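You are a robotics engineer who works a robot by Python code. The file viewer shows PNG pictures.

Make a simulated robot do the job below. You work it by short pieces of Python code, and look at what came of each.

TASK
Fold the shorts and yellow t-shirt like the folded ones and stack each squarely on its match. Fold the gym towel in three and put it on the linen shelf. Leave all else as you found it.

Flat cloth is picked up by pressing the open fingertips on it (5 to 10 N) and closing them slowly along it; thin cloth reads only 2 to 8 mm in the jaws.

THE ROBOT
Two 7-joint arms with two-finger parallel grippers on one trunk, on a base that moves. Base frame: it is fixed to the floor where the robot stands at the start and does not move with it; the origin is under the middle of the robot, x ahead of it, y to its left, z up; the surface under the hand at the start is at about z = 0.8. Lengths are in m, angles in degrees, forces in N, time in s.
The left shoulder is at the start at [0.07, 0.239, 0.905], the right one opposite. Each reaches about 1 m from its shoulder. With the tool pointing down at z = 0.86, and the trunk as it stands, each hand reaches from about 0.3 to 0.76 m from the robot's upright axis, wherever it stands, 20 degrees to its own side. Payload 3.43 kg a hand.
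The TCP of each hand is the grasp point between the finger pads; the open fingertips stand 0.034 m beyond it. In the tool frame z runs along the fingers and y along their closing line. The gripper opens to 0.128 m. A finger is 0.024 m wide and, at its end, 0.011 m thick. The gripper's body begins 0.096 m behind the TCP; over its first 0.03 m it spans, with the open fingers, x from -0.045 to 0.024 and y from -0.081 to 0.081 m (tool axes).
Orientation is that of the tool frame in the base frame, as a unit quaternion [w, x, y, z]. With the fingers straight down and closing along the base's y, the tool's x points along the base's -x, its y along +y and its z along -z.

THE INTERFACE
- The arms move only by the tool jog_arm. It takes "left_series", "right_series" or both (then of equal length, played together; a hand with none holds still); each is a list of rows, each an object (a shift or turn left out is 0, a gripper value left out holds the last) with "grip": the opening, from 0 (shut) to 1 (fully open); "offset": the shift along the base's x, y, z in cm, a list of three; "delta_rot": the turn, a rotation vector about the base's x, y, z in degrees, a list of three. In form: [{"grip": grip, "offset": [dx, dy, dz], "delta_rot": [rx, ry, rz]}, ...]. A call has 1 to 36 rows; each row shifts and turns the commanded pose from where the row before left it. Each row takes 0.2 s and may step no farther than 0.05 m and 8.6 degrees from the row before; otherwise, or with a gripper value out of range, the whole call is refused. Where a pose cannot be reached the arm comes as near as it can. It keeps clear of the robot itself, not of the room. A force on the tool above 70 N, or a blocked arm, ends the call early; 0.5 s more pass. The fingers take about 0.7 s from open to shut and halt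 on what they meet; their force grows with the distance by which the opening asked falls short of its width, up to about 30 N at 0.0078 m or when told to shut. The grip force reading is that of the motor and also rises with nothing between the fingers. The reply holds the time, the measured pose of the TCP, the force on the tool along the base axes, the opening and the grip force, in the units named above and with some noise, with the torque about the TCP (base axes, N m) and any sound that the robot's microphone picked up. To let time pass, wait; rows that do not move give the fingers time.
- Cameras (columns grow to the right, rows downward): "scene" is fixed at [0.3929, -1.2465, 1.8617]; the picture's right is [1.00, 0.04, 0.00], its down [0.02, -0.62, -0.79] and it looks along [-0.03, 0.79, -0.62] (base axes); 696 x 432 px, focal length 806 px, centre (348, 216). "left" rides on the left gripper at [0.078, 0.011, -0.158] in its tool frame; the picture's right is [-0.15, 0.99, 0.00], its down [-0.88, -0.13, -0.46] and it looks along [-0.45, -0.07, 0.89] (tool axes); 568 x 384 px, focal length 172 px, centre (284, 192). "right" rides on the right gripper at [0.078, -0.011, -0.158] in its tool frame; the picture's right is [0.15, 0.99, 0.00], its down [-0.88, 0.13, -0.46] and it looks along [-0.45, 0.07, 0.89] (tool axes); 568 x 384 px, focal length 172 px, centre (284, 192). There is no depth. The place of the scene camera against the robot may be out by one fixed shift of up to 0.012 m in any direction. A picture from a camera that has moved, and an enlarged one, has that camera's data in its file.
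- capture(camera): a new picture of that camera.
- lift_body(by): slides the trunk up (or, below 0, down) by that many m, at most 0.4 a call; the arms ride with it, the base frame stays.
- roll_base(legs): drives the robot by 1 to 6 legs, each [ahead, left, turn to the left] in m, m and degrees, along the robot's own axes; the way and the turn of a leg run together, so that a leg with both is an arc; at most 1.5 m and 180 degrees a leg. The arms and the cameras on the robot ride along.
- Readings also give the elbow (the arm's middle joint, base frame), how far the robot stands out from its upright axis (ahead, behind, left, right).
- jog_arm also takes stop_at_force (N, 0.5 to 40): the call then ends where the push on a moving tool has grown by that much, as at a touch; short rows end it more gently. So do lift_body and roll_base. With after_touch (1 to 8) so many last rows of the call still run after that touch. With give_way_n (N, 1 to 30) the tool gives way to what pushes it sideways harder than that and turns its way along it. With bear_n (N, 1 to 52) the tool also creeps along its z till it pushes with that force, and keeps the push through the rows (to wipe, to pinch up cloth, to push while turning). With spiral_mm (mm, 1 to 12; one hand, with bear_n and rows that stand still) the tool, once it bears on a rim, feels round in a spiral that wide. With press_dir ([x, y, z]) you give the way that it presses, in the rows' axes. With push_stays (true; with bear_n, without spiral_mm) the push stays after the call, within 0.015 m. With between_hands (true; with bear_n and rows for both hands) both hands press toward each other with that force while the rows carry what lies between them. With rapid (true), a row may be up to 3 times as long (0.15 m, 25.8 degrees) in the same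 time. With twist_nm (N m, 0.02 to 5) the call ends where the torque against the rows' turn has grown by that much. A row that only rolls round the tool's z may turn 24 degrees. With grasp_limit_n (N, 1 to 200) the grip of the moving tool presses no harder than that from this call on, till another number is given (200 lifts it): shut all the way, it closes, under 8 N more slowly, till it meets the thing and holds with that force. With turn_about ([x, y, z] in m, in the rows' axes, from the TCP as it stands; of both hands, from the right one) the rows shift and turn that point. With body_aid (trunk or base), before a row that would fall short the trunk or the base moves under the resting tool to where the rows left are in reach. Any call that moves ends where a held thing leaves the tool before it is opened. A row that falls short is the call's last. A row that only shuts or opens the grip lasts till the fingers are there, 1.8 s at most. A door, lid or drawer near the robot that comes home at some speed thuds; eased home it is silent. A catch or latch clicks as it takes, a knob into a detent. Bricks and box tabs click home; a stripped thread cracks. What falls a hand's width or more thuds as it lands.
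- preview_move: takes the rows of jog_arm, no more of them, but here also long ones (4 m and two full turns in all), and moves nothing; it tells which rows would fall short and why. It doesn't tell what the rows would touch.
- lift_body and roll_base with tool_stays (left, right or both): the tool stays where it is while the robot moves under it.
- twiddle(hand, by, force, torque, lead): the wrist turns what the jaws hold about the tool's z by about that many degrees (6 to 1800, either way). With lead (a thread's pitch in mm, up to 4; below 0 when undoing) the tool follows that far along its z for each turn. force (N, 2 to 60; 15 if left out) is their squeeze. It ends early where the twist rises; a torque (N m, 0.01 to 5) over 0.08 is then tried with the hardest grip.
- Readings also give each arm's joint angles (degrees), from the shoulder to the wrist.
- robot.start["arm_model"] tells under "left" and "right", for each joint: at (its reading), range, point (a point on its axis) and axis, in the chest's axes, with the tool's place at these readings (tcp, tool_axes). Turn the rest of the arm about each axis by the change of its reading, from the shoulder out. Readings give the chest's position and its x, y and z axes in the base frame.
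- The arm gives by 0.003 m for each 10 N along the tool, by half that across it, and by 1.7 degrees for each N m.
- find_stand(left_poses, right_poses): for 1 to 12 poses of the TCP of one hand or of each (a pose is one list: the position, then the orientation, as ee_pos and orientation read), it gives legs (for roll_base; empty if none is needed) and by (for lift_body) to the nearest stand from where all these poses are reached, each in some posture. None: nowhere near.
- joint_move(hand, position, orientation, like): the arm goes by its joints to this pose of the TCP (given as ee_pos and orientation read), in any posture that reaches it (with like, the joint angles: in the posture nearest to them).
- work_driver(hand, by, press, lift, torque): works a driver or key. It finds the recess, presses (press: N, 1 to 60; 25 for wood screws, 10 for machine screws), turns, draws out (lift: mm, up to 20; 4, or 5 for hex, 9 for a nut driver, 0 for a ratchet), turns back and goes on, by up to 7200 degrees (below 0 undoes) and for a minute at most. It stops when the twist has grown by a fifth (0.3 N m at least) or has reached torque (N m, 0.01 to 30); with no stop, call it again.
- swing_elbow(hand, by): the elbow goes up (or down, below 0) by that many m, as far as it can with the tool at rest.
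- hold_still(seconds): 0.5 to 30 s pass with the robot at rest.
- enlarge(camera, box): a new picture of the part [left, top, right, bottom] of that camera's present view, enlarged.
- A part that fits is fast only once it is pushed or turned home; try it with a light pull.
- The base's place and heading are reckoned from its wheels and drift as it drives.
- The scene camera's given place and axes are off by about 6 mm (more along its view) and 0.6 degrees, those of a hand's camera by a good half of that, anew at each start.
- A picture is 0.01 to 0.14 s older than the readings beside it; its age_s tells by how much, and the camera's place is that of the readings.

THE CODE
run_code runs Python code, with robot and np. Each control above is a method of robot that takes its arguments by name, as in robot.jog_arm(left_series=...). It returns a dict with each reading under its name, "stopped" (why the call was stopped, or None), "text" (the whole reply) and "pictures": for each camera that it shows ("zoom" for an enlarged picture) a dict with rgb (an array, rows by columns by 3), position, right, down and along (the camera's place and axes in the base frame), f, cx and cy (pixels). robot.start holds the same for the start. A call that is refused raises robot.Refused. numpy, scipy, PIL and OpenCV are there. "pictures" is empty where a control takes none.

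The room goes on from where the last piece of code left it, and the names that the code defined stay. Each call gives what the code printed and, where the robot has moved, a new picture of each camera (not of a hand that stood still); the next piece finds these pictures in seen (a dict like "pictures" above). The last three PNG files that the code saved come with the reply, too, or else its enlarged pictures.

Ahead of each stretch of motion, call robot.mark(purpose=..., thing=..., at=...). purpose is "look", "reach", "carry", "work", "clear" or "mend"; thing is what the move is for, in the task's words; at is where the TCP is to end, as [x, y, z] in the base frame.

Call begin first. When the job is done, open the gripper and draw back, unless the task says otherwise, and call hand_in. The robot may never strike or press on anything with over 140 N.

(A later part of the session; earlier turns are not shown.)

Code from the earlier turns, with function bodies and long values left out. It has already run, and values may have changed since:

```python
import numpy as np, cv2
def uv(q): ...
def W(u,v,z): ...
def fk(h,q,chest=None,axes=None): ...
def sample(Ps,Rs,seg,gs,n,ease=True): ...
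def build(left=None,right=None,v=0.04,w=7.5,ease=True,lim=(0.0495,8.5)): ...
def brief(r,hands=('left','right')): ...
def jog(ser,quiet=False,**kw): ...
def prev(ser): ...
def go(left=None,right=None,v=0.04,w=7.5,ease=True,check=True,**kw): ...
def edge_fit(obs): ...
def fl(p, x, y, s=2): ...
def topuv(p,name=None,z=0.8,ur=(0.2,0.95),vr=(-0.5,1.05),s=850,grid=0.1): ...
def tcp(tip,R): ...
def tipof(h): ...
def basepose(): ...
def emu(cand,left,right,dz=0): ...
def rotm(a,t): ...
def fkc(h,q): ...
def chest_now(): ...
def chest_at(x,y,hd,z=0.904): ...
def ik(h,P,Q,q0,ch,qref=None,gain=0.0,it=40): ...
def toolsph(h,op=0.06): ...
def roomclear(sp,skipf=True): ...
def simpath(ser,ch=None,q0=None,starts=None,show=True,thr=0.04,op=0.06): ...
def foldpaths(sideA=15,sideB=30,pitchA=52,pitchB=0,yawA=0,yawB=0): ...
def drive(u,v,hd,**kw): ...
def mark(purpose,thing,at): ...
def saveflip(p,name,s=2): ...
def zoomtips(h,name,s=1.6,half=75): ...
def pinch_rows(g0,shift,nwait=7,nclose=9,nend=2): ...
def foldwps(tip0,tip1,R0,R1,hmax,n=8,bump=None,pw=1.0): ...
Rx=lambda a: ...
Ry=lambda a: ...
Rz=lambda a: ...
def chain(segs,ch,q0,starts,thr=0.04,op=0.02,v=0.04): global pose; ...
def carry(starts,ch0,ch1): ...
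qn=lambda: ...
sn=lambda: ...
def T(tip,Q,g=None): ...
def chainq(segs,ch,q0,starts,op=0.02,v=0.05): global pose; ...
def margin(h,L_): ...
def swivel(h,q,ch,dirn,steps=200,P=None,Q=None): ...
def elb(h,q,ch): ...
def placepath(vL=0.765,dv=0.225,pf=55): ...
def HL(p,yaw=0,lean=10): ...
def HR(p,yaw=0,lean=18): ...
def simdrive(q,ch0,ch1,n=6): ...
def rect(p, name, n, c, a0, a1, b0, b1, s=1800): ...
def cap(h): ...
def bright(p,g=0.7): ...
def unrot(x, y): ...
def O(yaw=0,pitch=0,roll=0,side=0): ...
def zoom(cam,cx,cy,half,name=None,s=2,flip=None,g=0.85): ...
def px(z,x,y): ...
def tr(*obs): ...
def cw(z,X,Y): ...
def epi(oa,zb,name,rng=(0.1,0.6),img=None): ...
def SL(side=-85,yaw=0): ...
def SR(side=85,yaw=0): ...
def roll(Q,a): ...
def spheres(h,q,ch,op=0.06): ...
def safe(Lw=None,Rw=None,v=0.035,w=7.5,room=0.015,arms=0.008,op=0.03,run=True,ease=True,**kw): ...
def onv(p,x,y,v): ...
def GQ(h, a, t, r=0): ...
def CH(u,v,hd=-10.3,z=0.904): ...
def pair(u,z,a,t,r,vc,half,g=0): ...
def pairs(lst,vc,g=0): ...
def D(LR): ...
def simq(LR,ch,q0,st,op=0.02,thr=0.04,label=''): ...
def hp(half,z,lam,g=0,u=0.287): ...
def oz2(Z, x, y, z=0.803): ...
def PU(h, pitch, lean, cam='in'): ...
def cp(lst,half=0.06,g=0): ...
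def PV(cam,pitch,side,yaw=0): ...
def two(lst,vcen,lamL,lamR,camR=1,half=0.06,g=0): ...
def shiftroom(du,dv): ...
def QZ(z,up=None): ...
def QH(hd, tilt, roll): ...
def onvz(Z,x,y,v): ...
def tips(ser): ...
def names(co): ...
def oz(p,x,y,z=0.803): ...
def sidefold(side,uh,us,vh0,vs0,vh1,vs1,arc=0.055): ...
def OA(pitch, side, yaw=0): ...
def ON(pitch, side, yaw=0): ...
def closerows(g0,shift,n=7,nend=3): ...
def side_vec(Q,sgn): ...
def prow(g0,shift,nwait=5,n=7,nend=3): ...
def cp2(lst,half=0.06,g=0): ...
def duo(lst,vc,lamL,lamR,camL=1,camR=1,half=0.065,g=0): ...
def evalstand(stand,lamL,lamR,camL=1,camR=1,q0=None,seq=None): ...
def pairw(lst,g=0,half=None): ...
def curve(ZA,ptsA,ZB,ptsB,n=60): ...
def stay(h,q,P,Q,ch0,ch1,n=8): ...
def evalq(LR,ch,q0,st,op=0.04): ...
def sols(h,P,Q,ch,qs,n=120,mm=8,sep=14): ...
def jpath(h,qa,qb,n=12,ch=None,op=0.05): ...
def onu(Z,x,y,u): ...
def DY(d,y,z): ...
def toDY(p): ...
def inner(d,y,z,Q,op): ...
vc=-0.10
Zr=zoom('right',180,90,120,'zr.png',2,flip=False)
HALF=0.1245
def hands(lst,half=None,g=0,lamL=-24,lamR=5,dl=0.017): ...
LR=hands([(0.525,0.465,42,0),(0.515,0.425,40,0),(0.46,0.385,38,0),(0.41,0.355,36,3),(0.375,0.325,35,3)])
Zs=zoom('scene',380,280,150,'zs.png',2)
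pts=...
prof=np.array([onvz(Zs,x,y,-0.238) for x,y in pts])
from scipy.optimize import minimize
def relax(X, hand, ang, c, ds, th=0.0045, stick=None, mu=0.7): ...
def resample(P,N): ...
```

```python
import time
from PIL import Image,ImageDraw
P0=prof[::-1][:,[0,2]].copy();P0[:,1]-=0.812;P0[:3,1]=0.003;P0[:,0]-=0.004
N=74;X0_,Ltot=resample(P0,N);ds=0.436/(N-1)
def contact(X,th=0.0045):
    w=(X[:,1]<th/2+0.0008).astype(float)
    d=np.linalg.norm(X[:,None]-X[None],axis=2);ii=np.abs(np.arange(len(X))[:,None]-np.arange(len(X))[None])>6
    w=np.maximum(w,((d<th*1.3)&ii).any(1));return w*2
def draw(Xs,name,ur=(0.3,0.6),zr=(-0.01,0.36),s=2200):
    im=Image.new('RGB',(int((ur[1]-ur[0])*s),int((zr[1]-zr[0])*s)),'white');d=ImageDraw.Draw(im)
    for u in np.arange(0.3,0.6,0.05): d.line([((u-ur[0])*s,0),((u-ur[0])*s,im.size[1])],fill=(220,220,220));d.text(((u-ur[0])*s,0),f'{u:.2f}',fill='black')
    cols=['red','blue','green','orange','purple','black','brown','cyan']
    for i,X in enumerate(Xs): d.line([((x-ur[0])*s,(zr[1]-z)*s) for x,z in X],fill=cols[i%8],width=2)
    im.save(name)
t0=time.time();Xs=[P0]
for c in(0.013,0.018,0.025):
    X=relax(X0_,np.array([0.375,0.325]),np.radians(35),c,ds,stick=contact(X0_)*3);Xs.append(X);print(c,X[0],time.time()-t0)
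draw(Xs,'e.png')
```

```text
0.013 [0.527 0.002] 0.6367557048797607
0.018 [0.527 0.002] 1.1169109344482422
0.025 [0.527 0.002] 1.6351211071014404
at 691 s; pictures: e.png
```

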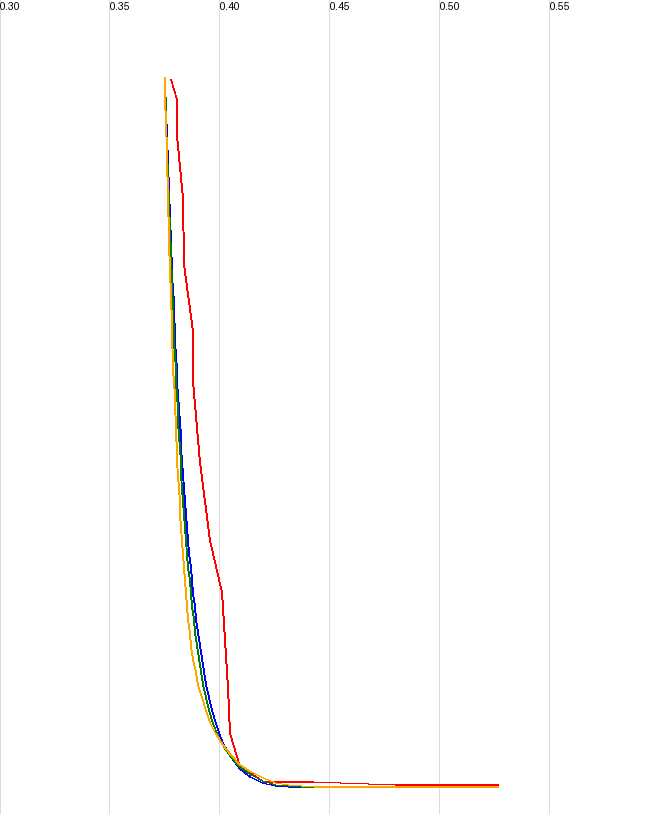

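```python
def runpath(X,path,c,ds,step=0.012,keep=True):
    out=[];cur=np.r_[X[-1],35.]
    for wp in path:
        wp=np.array(wp,float);n=max(1,int(np.ceil(np.linalg.norm(wp[:2]-cur[:2])/step)))
        for s in np.linspace(0,1,n+1)[1:]:
            a=cur*(1-s)+wp*s;X=relax(X,a[:2],np.radians(a[2]),c,ds,stick=contact(X))
        cur=wp;out.append(X.copy())
    return out
def folds(X):
    du=np.diff(X[:,0]);i1=int(np.argmin(X[:45,0]));i2=i1+int(np.argmax(X[i1:,0]));return dict(edge=round(X[0,0],3),near=round(X[i1,0],3),far=round(X[i2,0],3))
Lm=0.44;ds=Lm/(N-1);c=0.018
Xa=X0_.copy();Xa[:,0]+=0.006
Xa=relax(Xa,np.array([0.375,0.325]),np.radians(35),c,ds,stick=contact(Xa)*3)
t0=time.time()
path=[(0.385,0.29,35),(0.42,0.265,33),(0.48,0.21,30),(0.535,0.15,30),(0.53,0.125,30),(0.48,0.09,35),(0.44,0.055,40),(0.415,0.022,45)]
out=runpath(Xa,path,c,ds);print(time.time()-t0,[folds(x) for x in out]);draw(out,'e.png')
```

```text
16.649250268936157 [{'edge': np.float64(0.533), 'near': np.float64(0.369), 'far': np.float64(0.385)}, {'edge': np.float64(0.533), 'near': np.float64(0.36), 'far': np.float64(0.42)}, {'edge': np.float64(0.533), 'near': np.float64(0.384), 'far': np.float64(0.48)}, {'edge': np.float64(0.533), 'near': np.float64(0.384), 'far': np.float64(0.535)}, {'edge': np.float64(0.533), 'near': np.float64(0.384), 'far': np.float64(0.55)}, {'edge': np.float64(0.533), 'near': np.float64(0.384), 'far': np.float64(0.548)}, {'edge': np.float64(0.533), 'near': np.float64(0.384), 'far': np.float64(0.534)}, {'edge': np.float64(0.533), 'near': np.float64(0.384), 'far': np.float64(0.532)}]
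at 691 s; pictures: e.png
```

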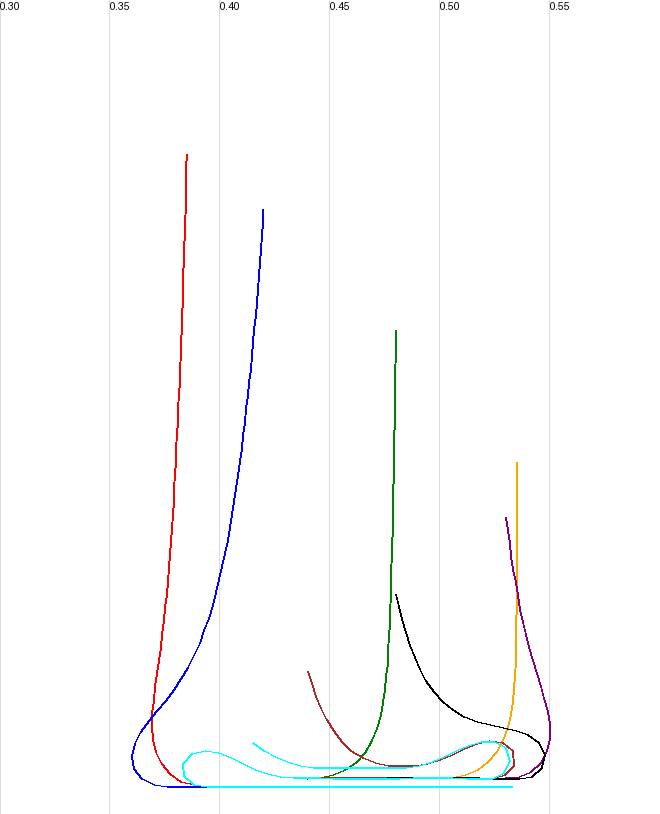

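```python
LR=hands([(0.385,0.292,35,0),(0.42,0.266,33,-5),(0.48,0.21,30,0),(0.50,0.188,30,0)])
mark('work','gym towel',W(0.50,vc,0.99))
r=safe(*LR,v=0.016,w=4)
Zs=zoom('scene',390,305,110,'zs.png',2)
topuv(cap('right'),'tr.png',0.81,(0.30,0.60),(-0.32,0.10),2200,0.05)
topuv(cap('left'),'tl.png',0.81,(0.30,0.60),(-0.32,0.10),2200,0.05)
```

```text
clear: {} arms 0.175 0 ikerr {'left': np.float64(0.0), 'right': np.float64(0.0)}
  end q left [ 119.   37. -107.   86.  -70.   56.  130.]
  end q right [ 117.   26. -102.   86.  -89.   72.  -30.]
rows 14 margins {'left': (29, 7), 'right': (34, 6)}
t 694.1 stopped: None
  left [0.4836, -0.0492, 1.0319] uv [0.485 0.038 1.032] F [0.2, 0.1, 0.2] open 0.0035 gf 30.2 elb [0.179, 0.329, 1.187] q [120.1, 38.0, -106.8, 87.0, -70.4, 55.8, 130.7]
  right [0.4347, -0.3112, 1.0168] uv [ 0.483 -0.228  1.017] F [1.3, 0.0, -1.5] open 0.0032 gf 25.9 elb [0.064, -0.541, 1.195] q [117.5, 26.0, -101.5, 86.7, -89.3, 72.7, -29.5]
   left joints allow a turn about the tool's z of [300.0, -60.0];   right joints allow a turn about the tool's z of [200.0, -140.0];   trunk travel left (down, up) [-0.496, 0.444];   robot x, y, heading [-0.2822, -0.0748, -10.3];   chest position [-0.2791, -0.0732, 1.0155];   stops so far 1;
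at 695 s; pictures: scene, right, left, zs.png, tr.png, tl.png
```

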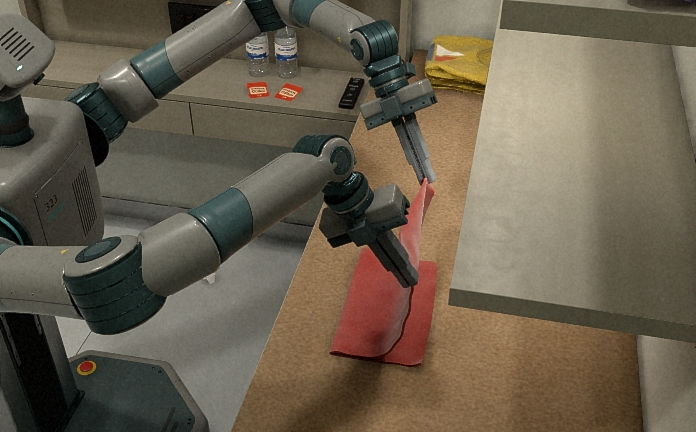

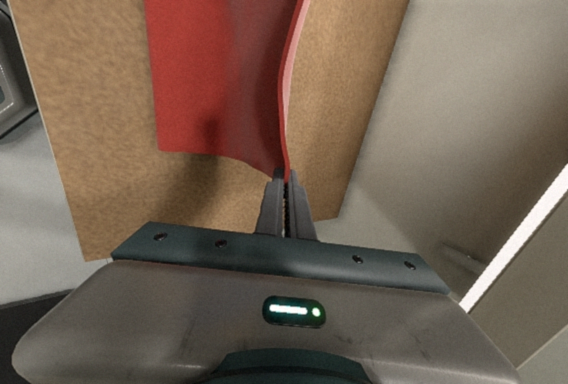

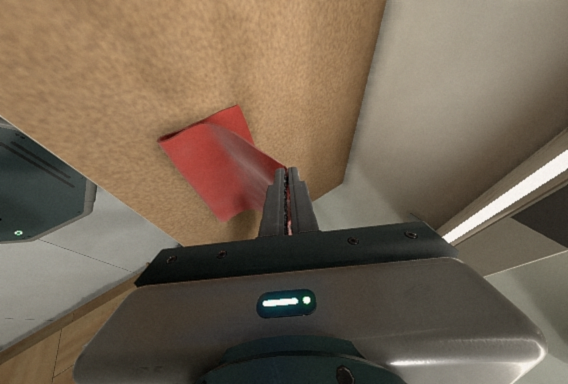

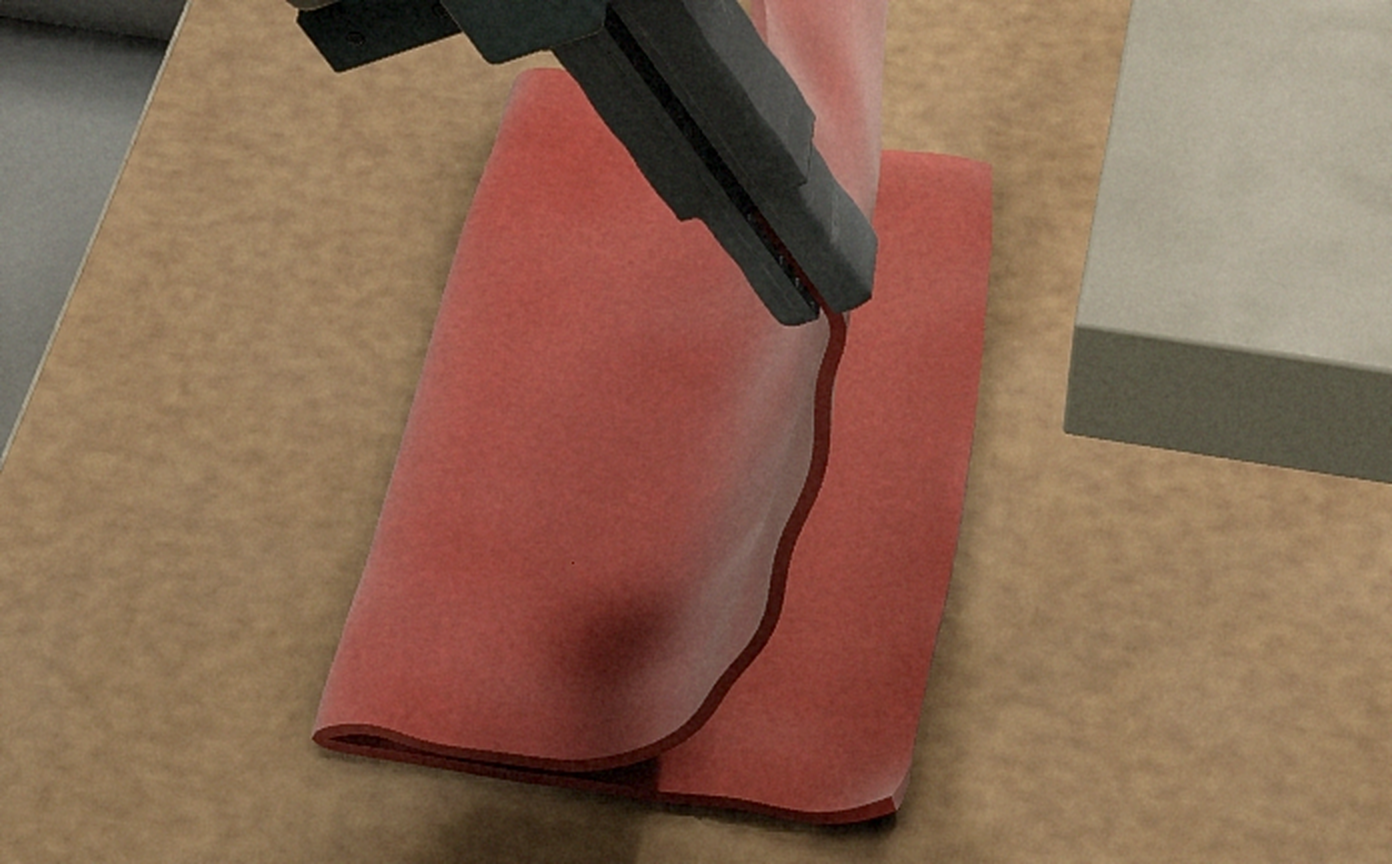

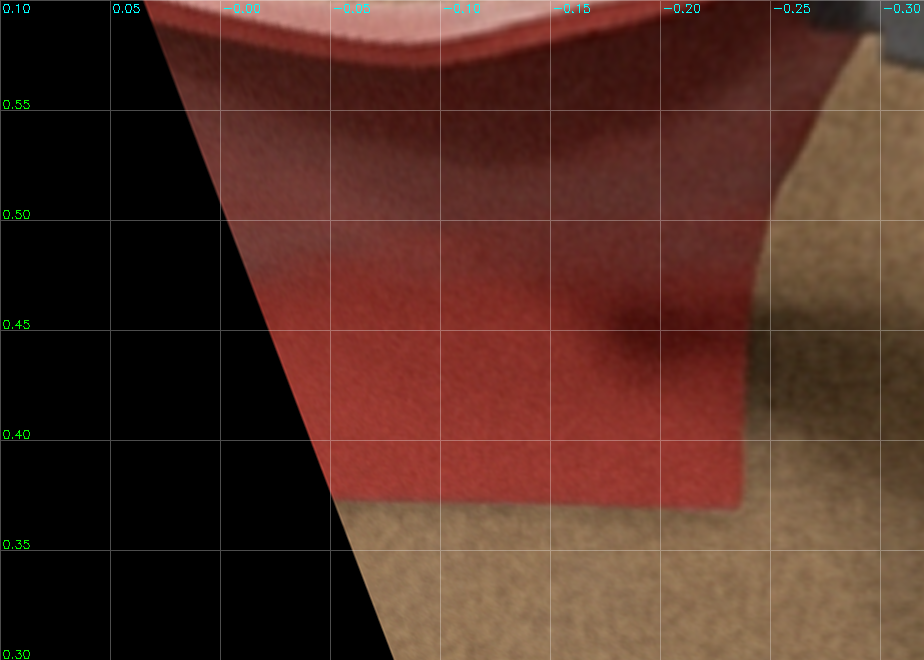

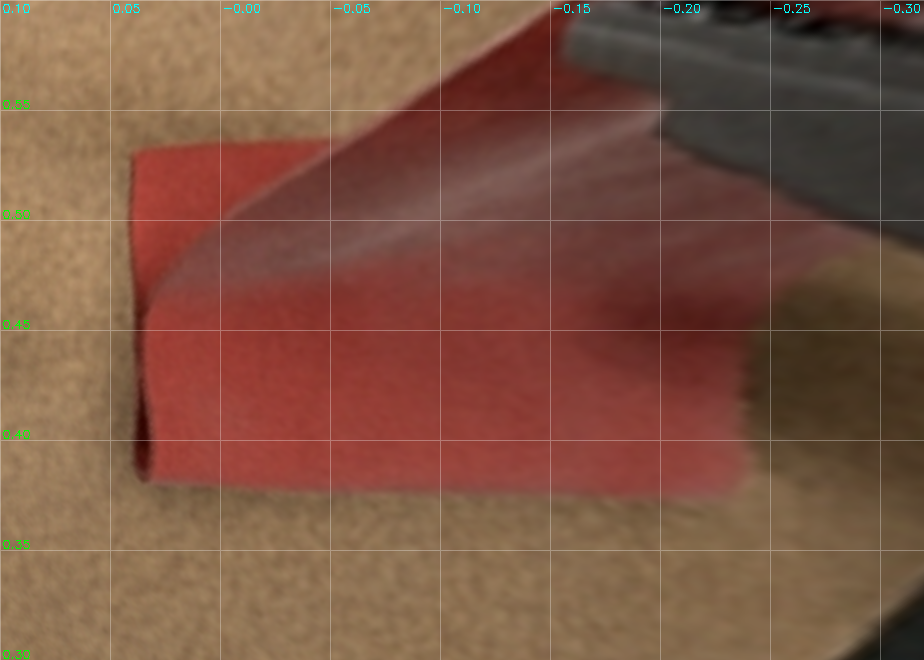

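```python
pts=[(893,805),(850,815),(800,817),(730,803),(660,798),(560,785),(450,768),(360,752),(325,745),(316,738),(330,731),(370,731),(440,750),(510,762),(590,765),(660,747),(695,722),(725,678),(765,635),(777,600),(785,545),(810,495),(822,450),(823,390),(838,335),(825,305)]
prof=np.array([onvz(Zs,x,y,-0.225) for x,y in pts]);print(prof[:,[0,2]].round(3).tolist())
s=np.r_[0,np.cumsum(np.linalg.norm(np.diff(prof,axis=0),axis=1))];print('to apex',s[9],'total',s[-1],'tip',uv(tipof('right')))
print('left side',oz2(Zs,992,165,0.804),oz2(Zs,520,76,0.812))
```

```text
[[0.529, 0.815], [0.518, 0.808], [0.504, 0.804], [0.485, 0.805], [0.466, 0.802], [0.438, 0.8], [0.407, 0.8], [0.381, 0.8], [0.371, 0.801], [0.369, 0.803], [0.373, 0.807], [0.384, 0.809], [0.404, 0.806], [0.424, 0.806], [0.446, 0.811], [0.465, 0.822], [0.474, 0.834], [0.482, 0.853], [0.492, 0.872], [0.494, 0.886], [0.496, 0.907], [0.501, 0.926], [0.504, 0.943], [0.503, 0.964], [0.506, 0.983], [0.502, 0.993]]
to apex 0.16377879248363325 total 0.445430941891523 tip [ 0.5   -0.225  0.987]
left side [0.519 0.052 0.804] [0.368 0.053 0.812]
at 695 s; pictures: none, as the robot has not moved
```

```python
N=90;Lm=0.445;ds=Lm/(N-1)
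Xs=[]
for c in(0.011,0.014):
    Xa,_=resample(P0,N);Xa[:,0]+=0.005
    Xa=relax(Xa,np.array([0.375,0.325]),np.radians(35),c,ds,stick=contact(Xa)*3)
    o=runpath(Xa,[(0.385,0.292,35),(0.42,0.266,33),(0.48,0.21,30),(0.50,0.188,30)],c,ds);Xs.append(o[-1]);print(c,o[-1][0],o[-1][:,0].min())
Pm=prof[:,[0,2]]+[0.002,-0.798]
draw([Pm]+Xs,'e.png',zr=(-0.01,0.22),s=3000)
```

```text
0.011 [0.532 0.002] 0.37673367984133693
0.014 [0.532 0.002] 0.3777404915410594
at 695 s; pictures: e.png
```

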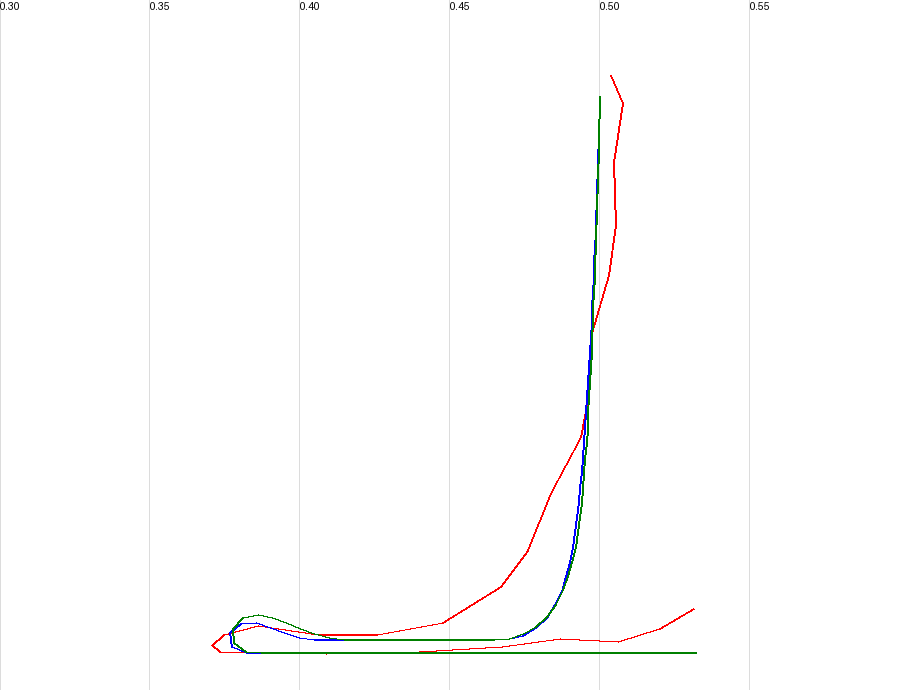

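```python
path=[(0.53,0.152,30),(0.527,0.128,30),(0.48,0.09,35),(0.44,0.058,40),(0.415,0.04,42),(0.40,0.03,45)]
o=runpath(Xs[0],path,0.011,ds);print([(round(x[:,0].max(),3)) for x in o]);draw(o,'e.png',zr=(-0.01,0.18),s=3000)
LR=hands([(0.53,0.152,30,0),(0.527,0.128,30,0),(0.48,0.09,35,25),(0.445,0.06,40,45),(0.425,0.046,42,55)])
mark('work','gym towel',W(0.40,vc,0.85))
r=safe(*LR,v=0.013,w=4,room=0.012)
Zs=zoom('scene',390,305,110,'zs.png',2)
topuv(cap('right'),'tr.png',0.812,(0.30,0.60),(-0.32,0.10),2200,0.05)
topuv(cap('left'),'tl.png',0.812,(0.30,0.60),(-0.32,0.10),2200,0.05)
```

```text
[np.float64(0.532), np.float64(0.543), np.float64(0.535), np.float64(0.535), np.float64(0.532), np.float64(0.532)]
clear: {} arms 0.175 11 ikerr {'left': np.float64(0.0), 'right': np.float64(0.0)}
  end q left [ 102.   51. -103.  121. -119.   48.  164.]
  end q right [ 109.   33. -110.  118. -124.   68.    5.]
rows 19 margins {'left': (7, 7), 'right': (26, 4)}
t 699.2 stopped: None
  left [0.3905, -0.0312, 0.8789] uv [0.39  0.039 0.879] F [0.4, 0.5, 0.1] open 0.0035 gf 30.2 elb [0.162, 0.406, 1.104] q [109.5, 50.6, -111.1, 121.4, -119.6, 43.6, 168.1]
  right [0.3549, -0.2958, 0.8716] uv [ 0.402 -0.228  0.872] F [1.9, -2.1, -1.2] open 0.0032 gf 25.4 elb [0.058, -0.586, 1.135] q [110.0, 32.4, -110.1, 118.6, -123.4, 67.8, 4.6]
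   left joints allow a turn about the tool's z of [360.0, -10.0];   right joints allow a turn about the tool's z of [220.0, -200.0];   trunk travel left (down, up) [-0.496, 0.444];   robot x, y, heading [-0.2822, -0.0748, -10.3];   chest position [-0.2796, -0.073, 1.0157];   stops so far 1;
at 699 s; pictures: scene, right, left, zs.png, tr.png, tl.png
```

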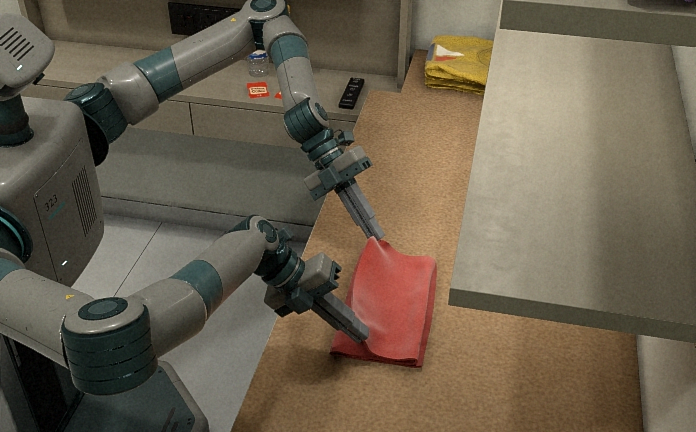

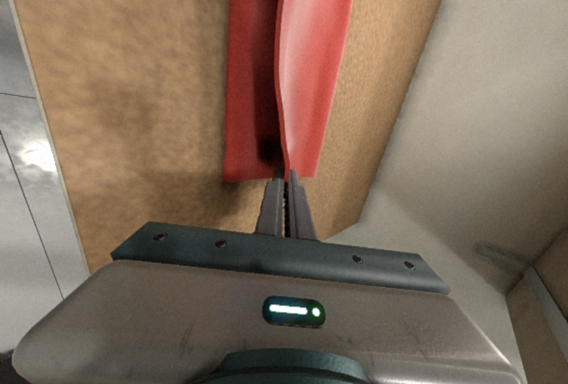

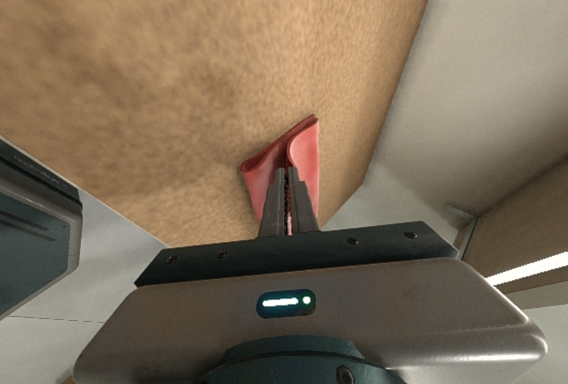

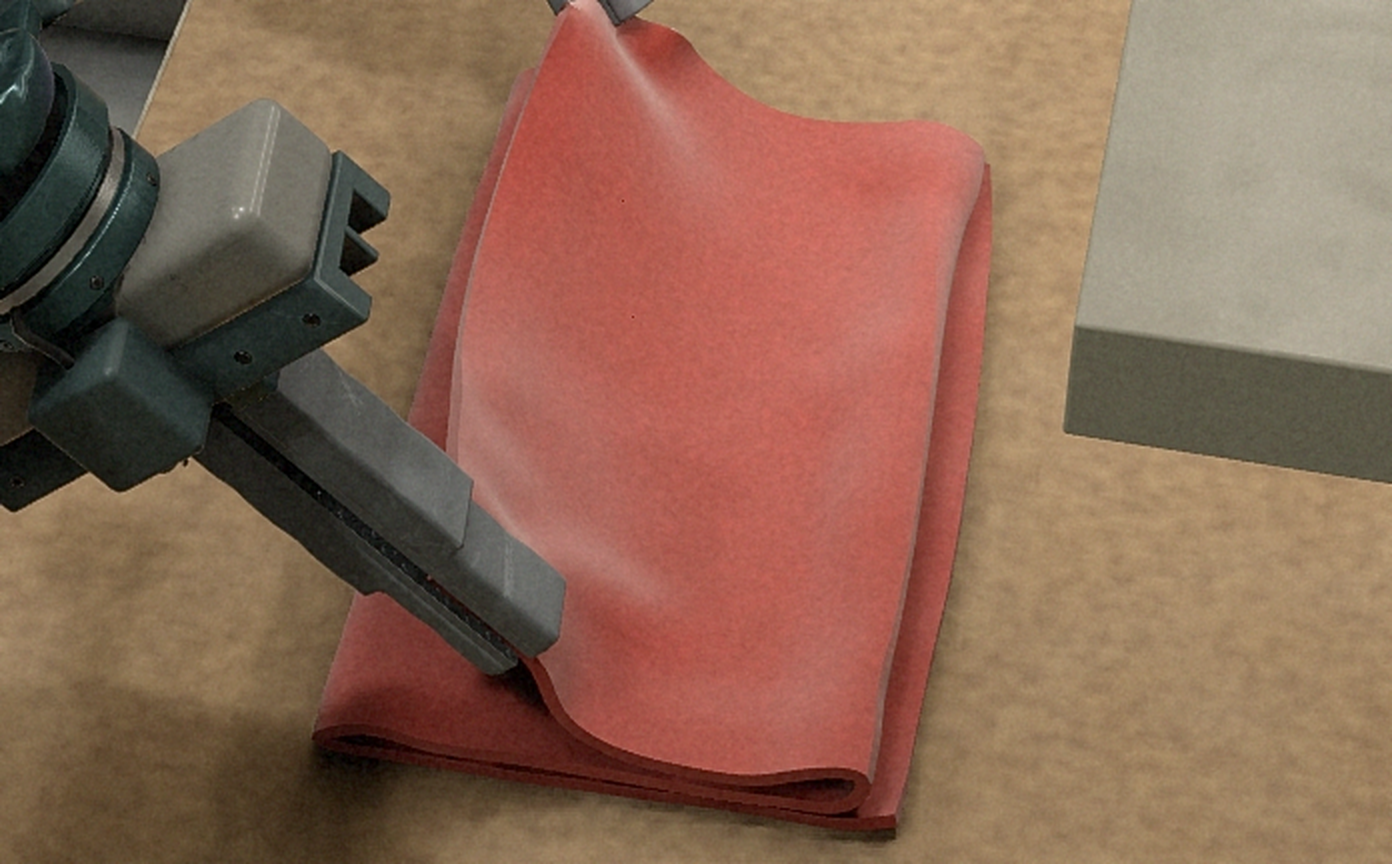

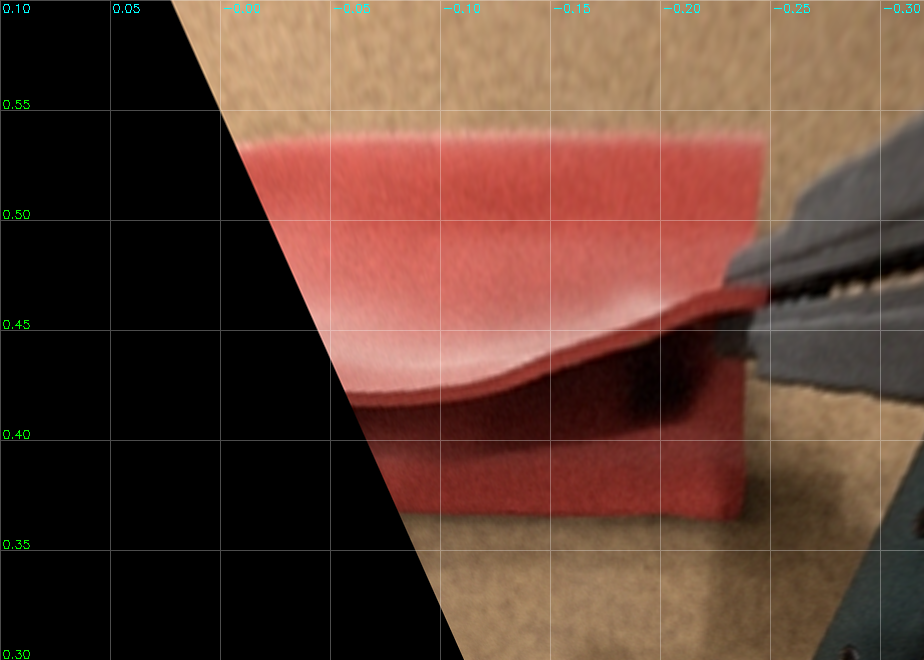

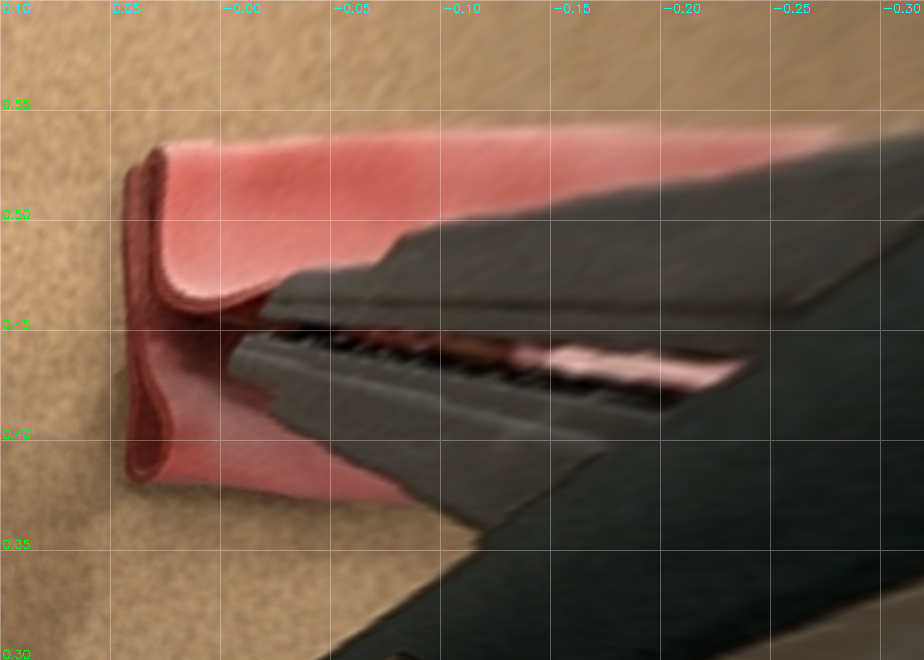

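```python
pts=[(866,790),(855,773),(820,771),(740,780),(660,770),(600,745),(560,715),(545,680),(528,655),(430,578)]
prof=np.array([onvz(Zs,x,y,-0.226) for x,y in pts]);print(prof[:,[0,2]].round(3).tolist())
s=np.r_[0,np.cumsum(np.linalg.norm(np.diff(prof,axis=0),axis=1))];print(s.round(3),uv(tipof('right')),uv(tipof('left')))
Zl=zoom('left',285,160,60,'zl.png',2,flip=False)
Zs2=zoom('scene',395,250,50,'zs.png',2)
```

```text
[[0.522, 0.82], [0.518, 0.826], [0.509, 0.825], [0.487, 0.816], [0.465, 0.814], [0.449, 0.82], [0.438, 0.83], [0.433, 0.842], [0.428, 0.851], [0.401, 0.874]]
[0.    0.007 0.016 0.04  0.062 0.079 0.094 0.107 0.117 0.153] [ 0.425 -0.225  0.846] [0.411 0.025 0.856]
at 699 s; pictures: zl.png, zs.png
```

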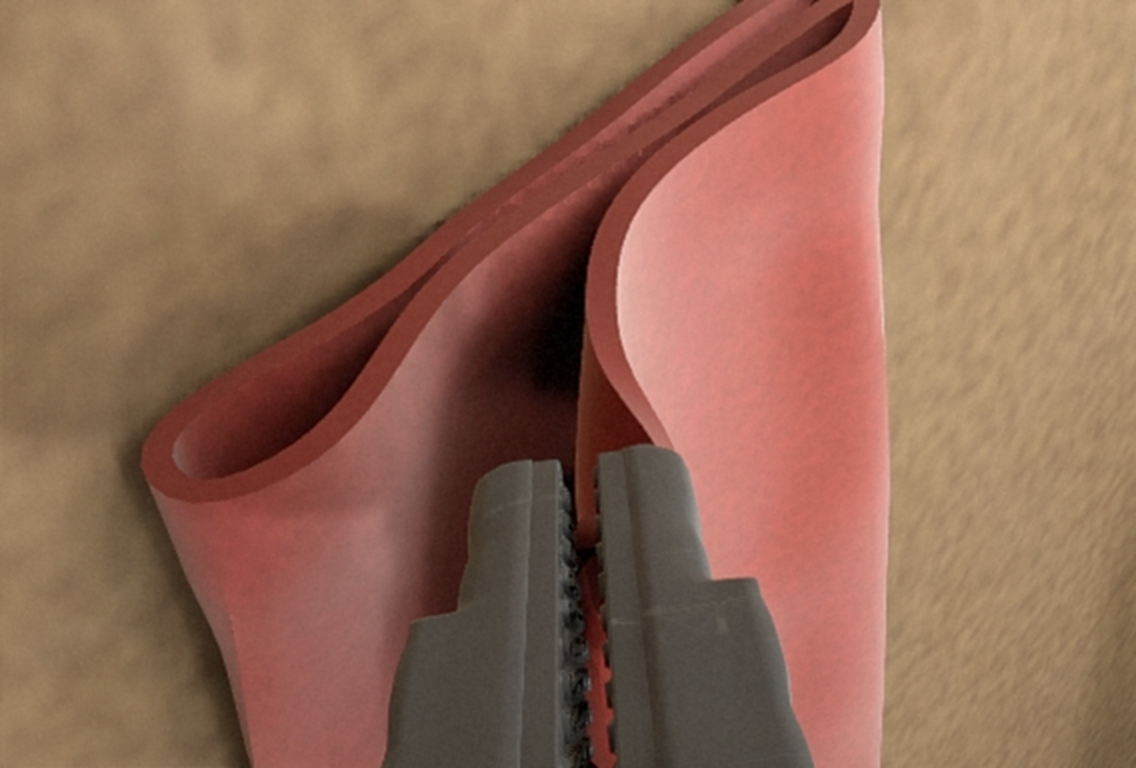

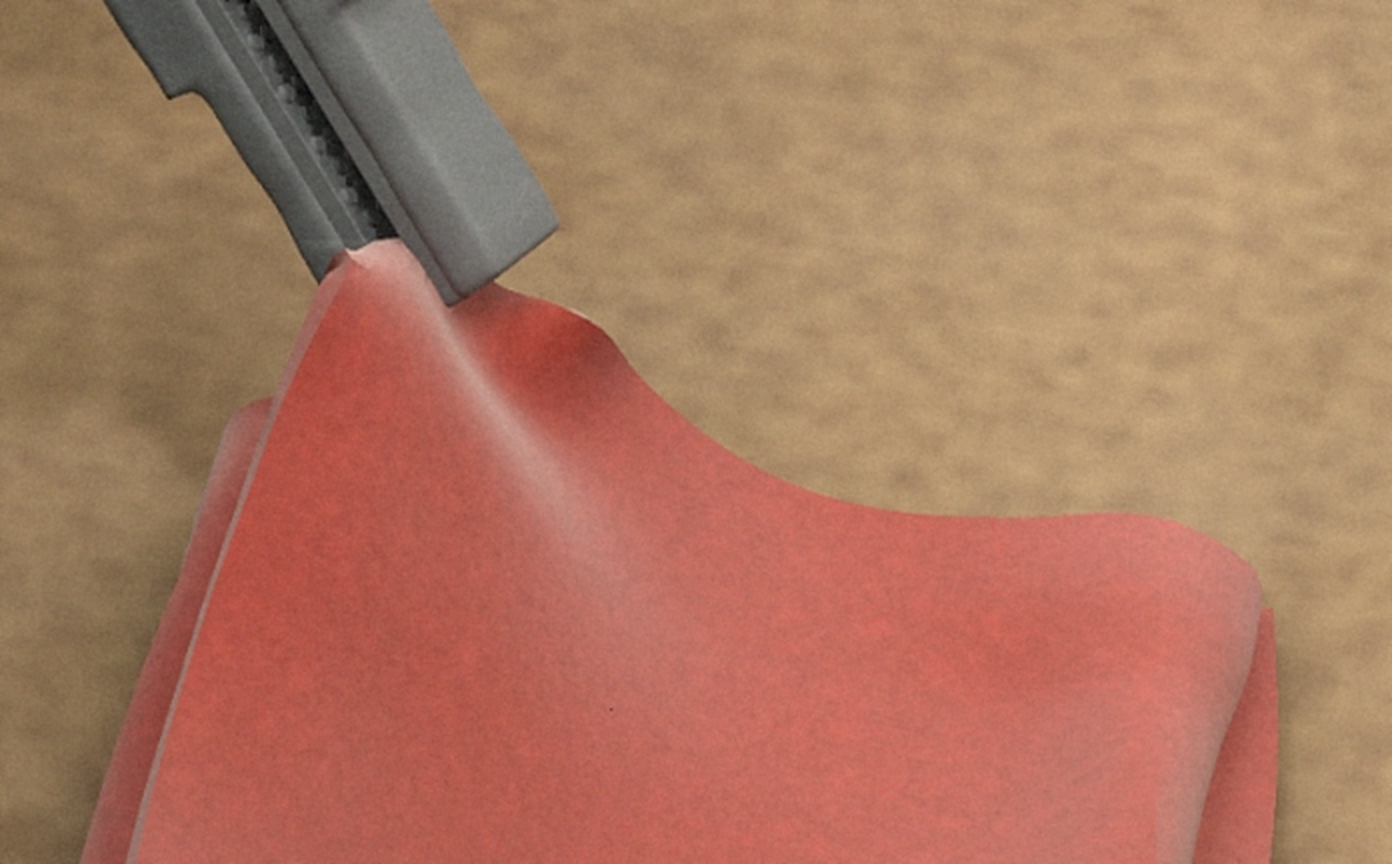

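```python
Lw=[T(W(0.393,0.032,0.836),PV(1,36,-20),0)];Rw=[T(W(0.409,-0.225,0.832),PV(1,42,5),0)]
mark('work','gym towel',W(0.40,vc,0.835))
r=safe(Lw,Rw,v=0.01,w=3,room=0.008)
if r and not r['stopped']:
    mark('clear','gym towel',W(0.38,vc,0.85))
    Lw=[T(W(0.392,0.032,0.838),PV(1,36,-20),0.14),T(W(0.372,0.032,0.842),PV(1,32,-18),0.2),T(W(0.372,0.02,0.858),PV(1,25,-10),0.31)]
    Rw=[T(W(0.408,-0.225,0.834),PV(1,42,5),0.14),T(W(0.372,-0.225,0.838),PV(1,36,5),0.2),T(W(0.365,-0.212,0.858),PV(1,26,5),0.31)]
    r=safe(Lw,Rw,v=0.008,w=3,room=0.005)
Zs=zoom('scene',390,305,110,'zs.png',2)
topuv(cap('right'),'tr.png',0.815,(0.30,0.60),(-0.32,0.10),2200,0.05)
topuv(cap('left'),'tl.png',0.815,(0.30,0.60),(-0.32,0.10),2200,0.05)
```

```text
clear: {} arms 0.172 3 ikerr {'left': np.float64(0.0), 'right': np.float64(0.0)}
  end q left [  99.   51.  -98.  121. -114.   56.  163.]
  end q right [ 108.   33. -111.  121. -126.   69.    8.]
rows 4 margins {'left': (7, 7), 'right': (23, 4)}
t 700.5 stopped: None
  left [0.3753, -0.0244, 0.8621] uv [0.374 0.043 0.862] F [0.8, 0.0, 0.4] open 0.0035 gf 30.0 elb [0.168, 0.401, 1.097] q [107.5, 49.9, -108.4, 122.1, -114.8, 50.4, 167.1]
  right [0.3394, -0.2931, 0.8574] uv [ 0.386 -0.228  0.857] F [1.8, -1.6, -1.3] open 0.0032 gf 25.7 elb [0.059, -0.589, 1.127] q [108.7, 32.8, -110.6, 121.8, -126.5, 69.3, 7.9]
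   left joints allow a turn about the tool's z of [360.0, -10.0];   right joints allow a turn about the tool's z of [210.0, -210.0];   trunk travel left (down, up) [-0.496, 0.444];   robot x, y, heading [-0.2822, -0.0748, -10.3];   chest position [-0.2797, -0.073, 1.0163];   stops so far 1;
clear: {} arms 0.123 9 ikerr {'left': np.float64(0.0), 'right': np.float64(0.0)}
  end q left [ 100.   42.  -90.  116. -102.   77.  164.]
  end q right [ 113.   31. -107.  116. -100.   70.   -4.]
rows 10 margins {'left': (7, 7), 'right': (20, 4)}
t 703.2 stopped: None
  left [0.357, -0.0385, 0.8882] uv [0.358 0.026 0.888] F [0.3, 0.8, 0.1] open 0.0403 gf 0.0 elb [0.187, 0.346, 1.149] q [114.3, 40.9, -108.3, 116.9, -96.7, 63.8, 166.6]
  right [0.3057, -0.2742, 0.888] uv [ 0.35  -0.215  0.888] F [0.7, -1.7, -1.0] open 0.0381 gf 0.0 elb [0.055, -0.577, 1.162] q [113.7, 31.3, -106.5, 116.9, -100.5, 70.1, -2.6]
   left joints allow a turn about the tool's z of [340.0, 0.0];   right joints allow a turn about the tool's z of [180.0, -170.0];   trunk travel left (down, up) [-0.496, 0.444];   robot x, y, heading [-0.2822, -0.0748, -10.3];   chest position [-0.2797, -0.0731, 1.0166];   stops so far 1;
at 703 s; pictures: scene, right, left, zs.png, tr.png, tl.png
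```

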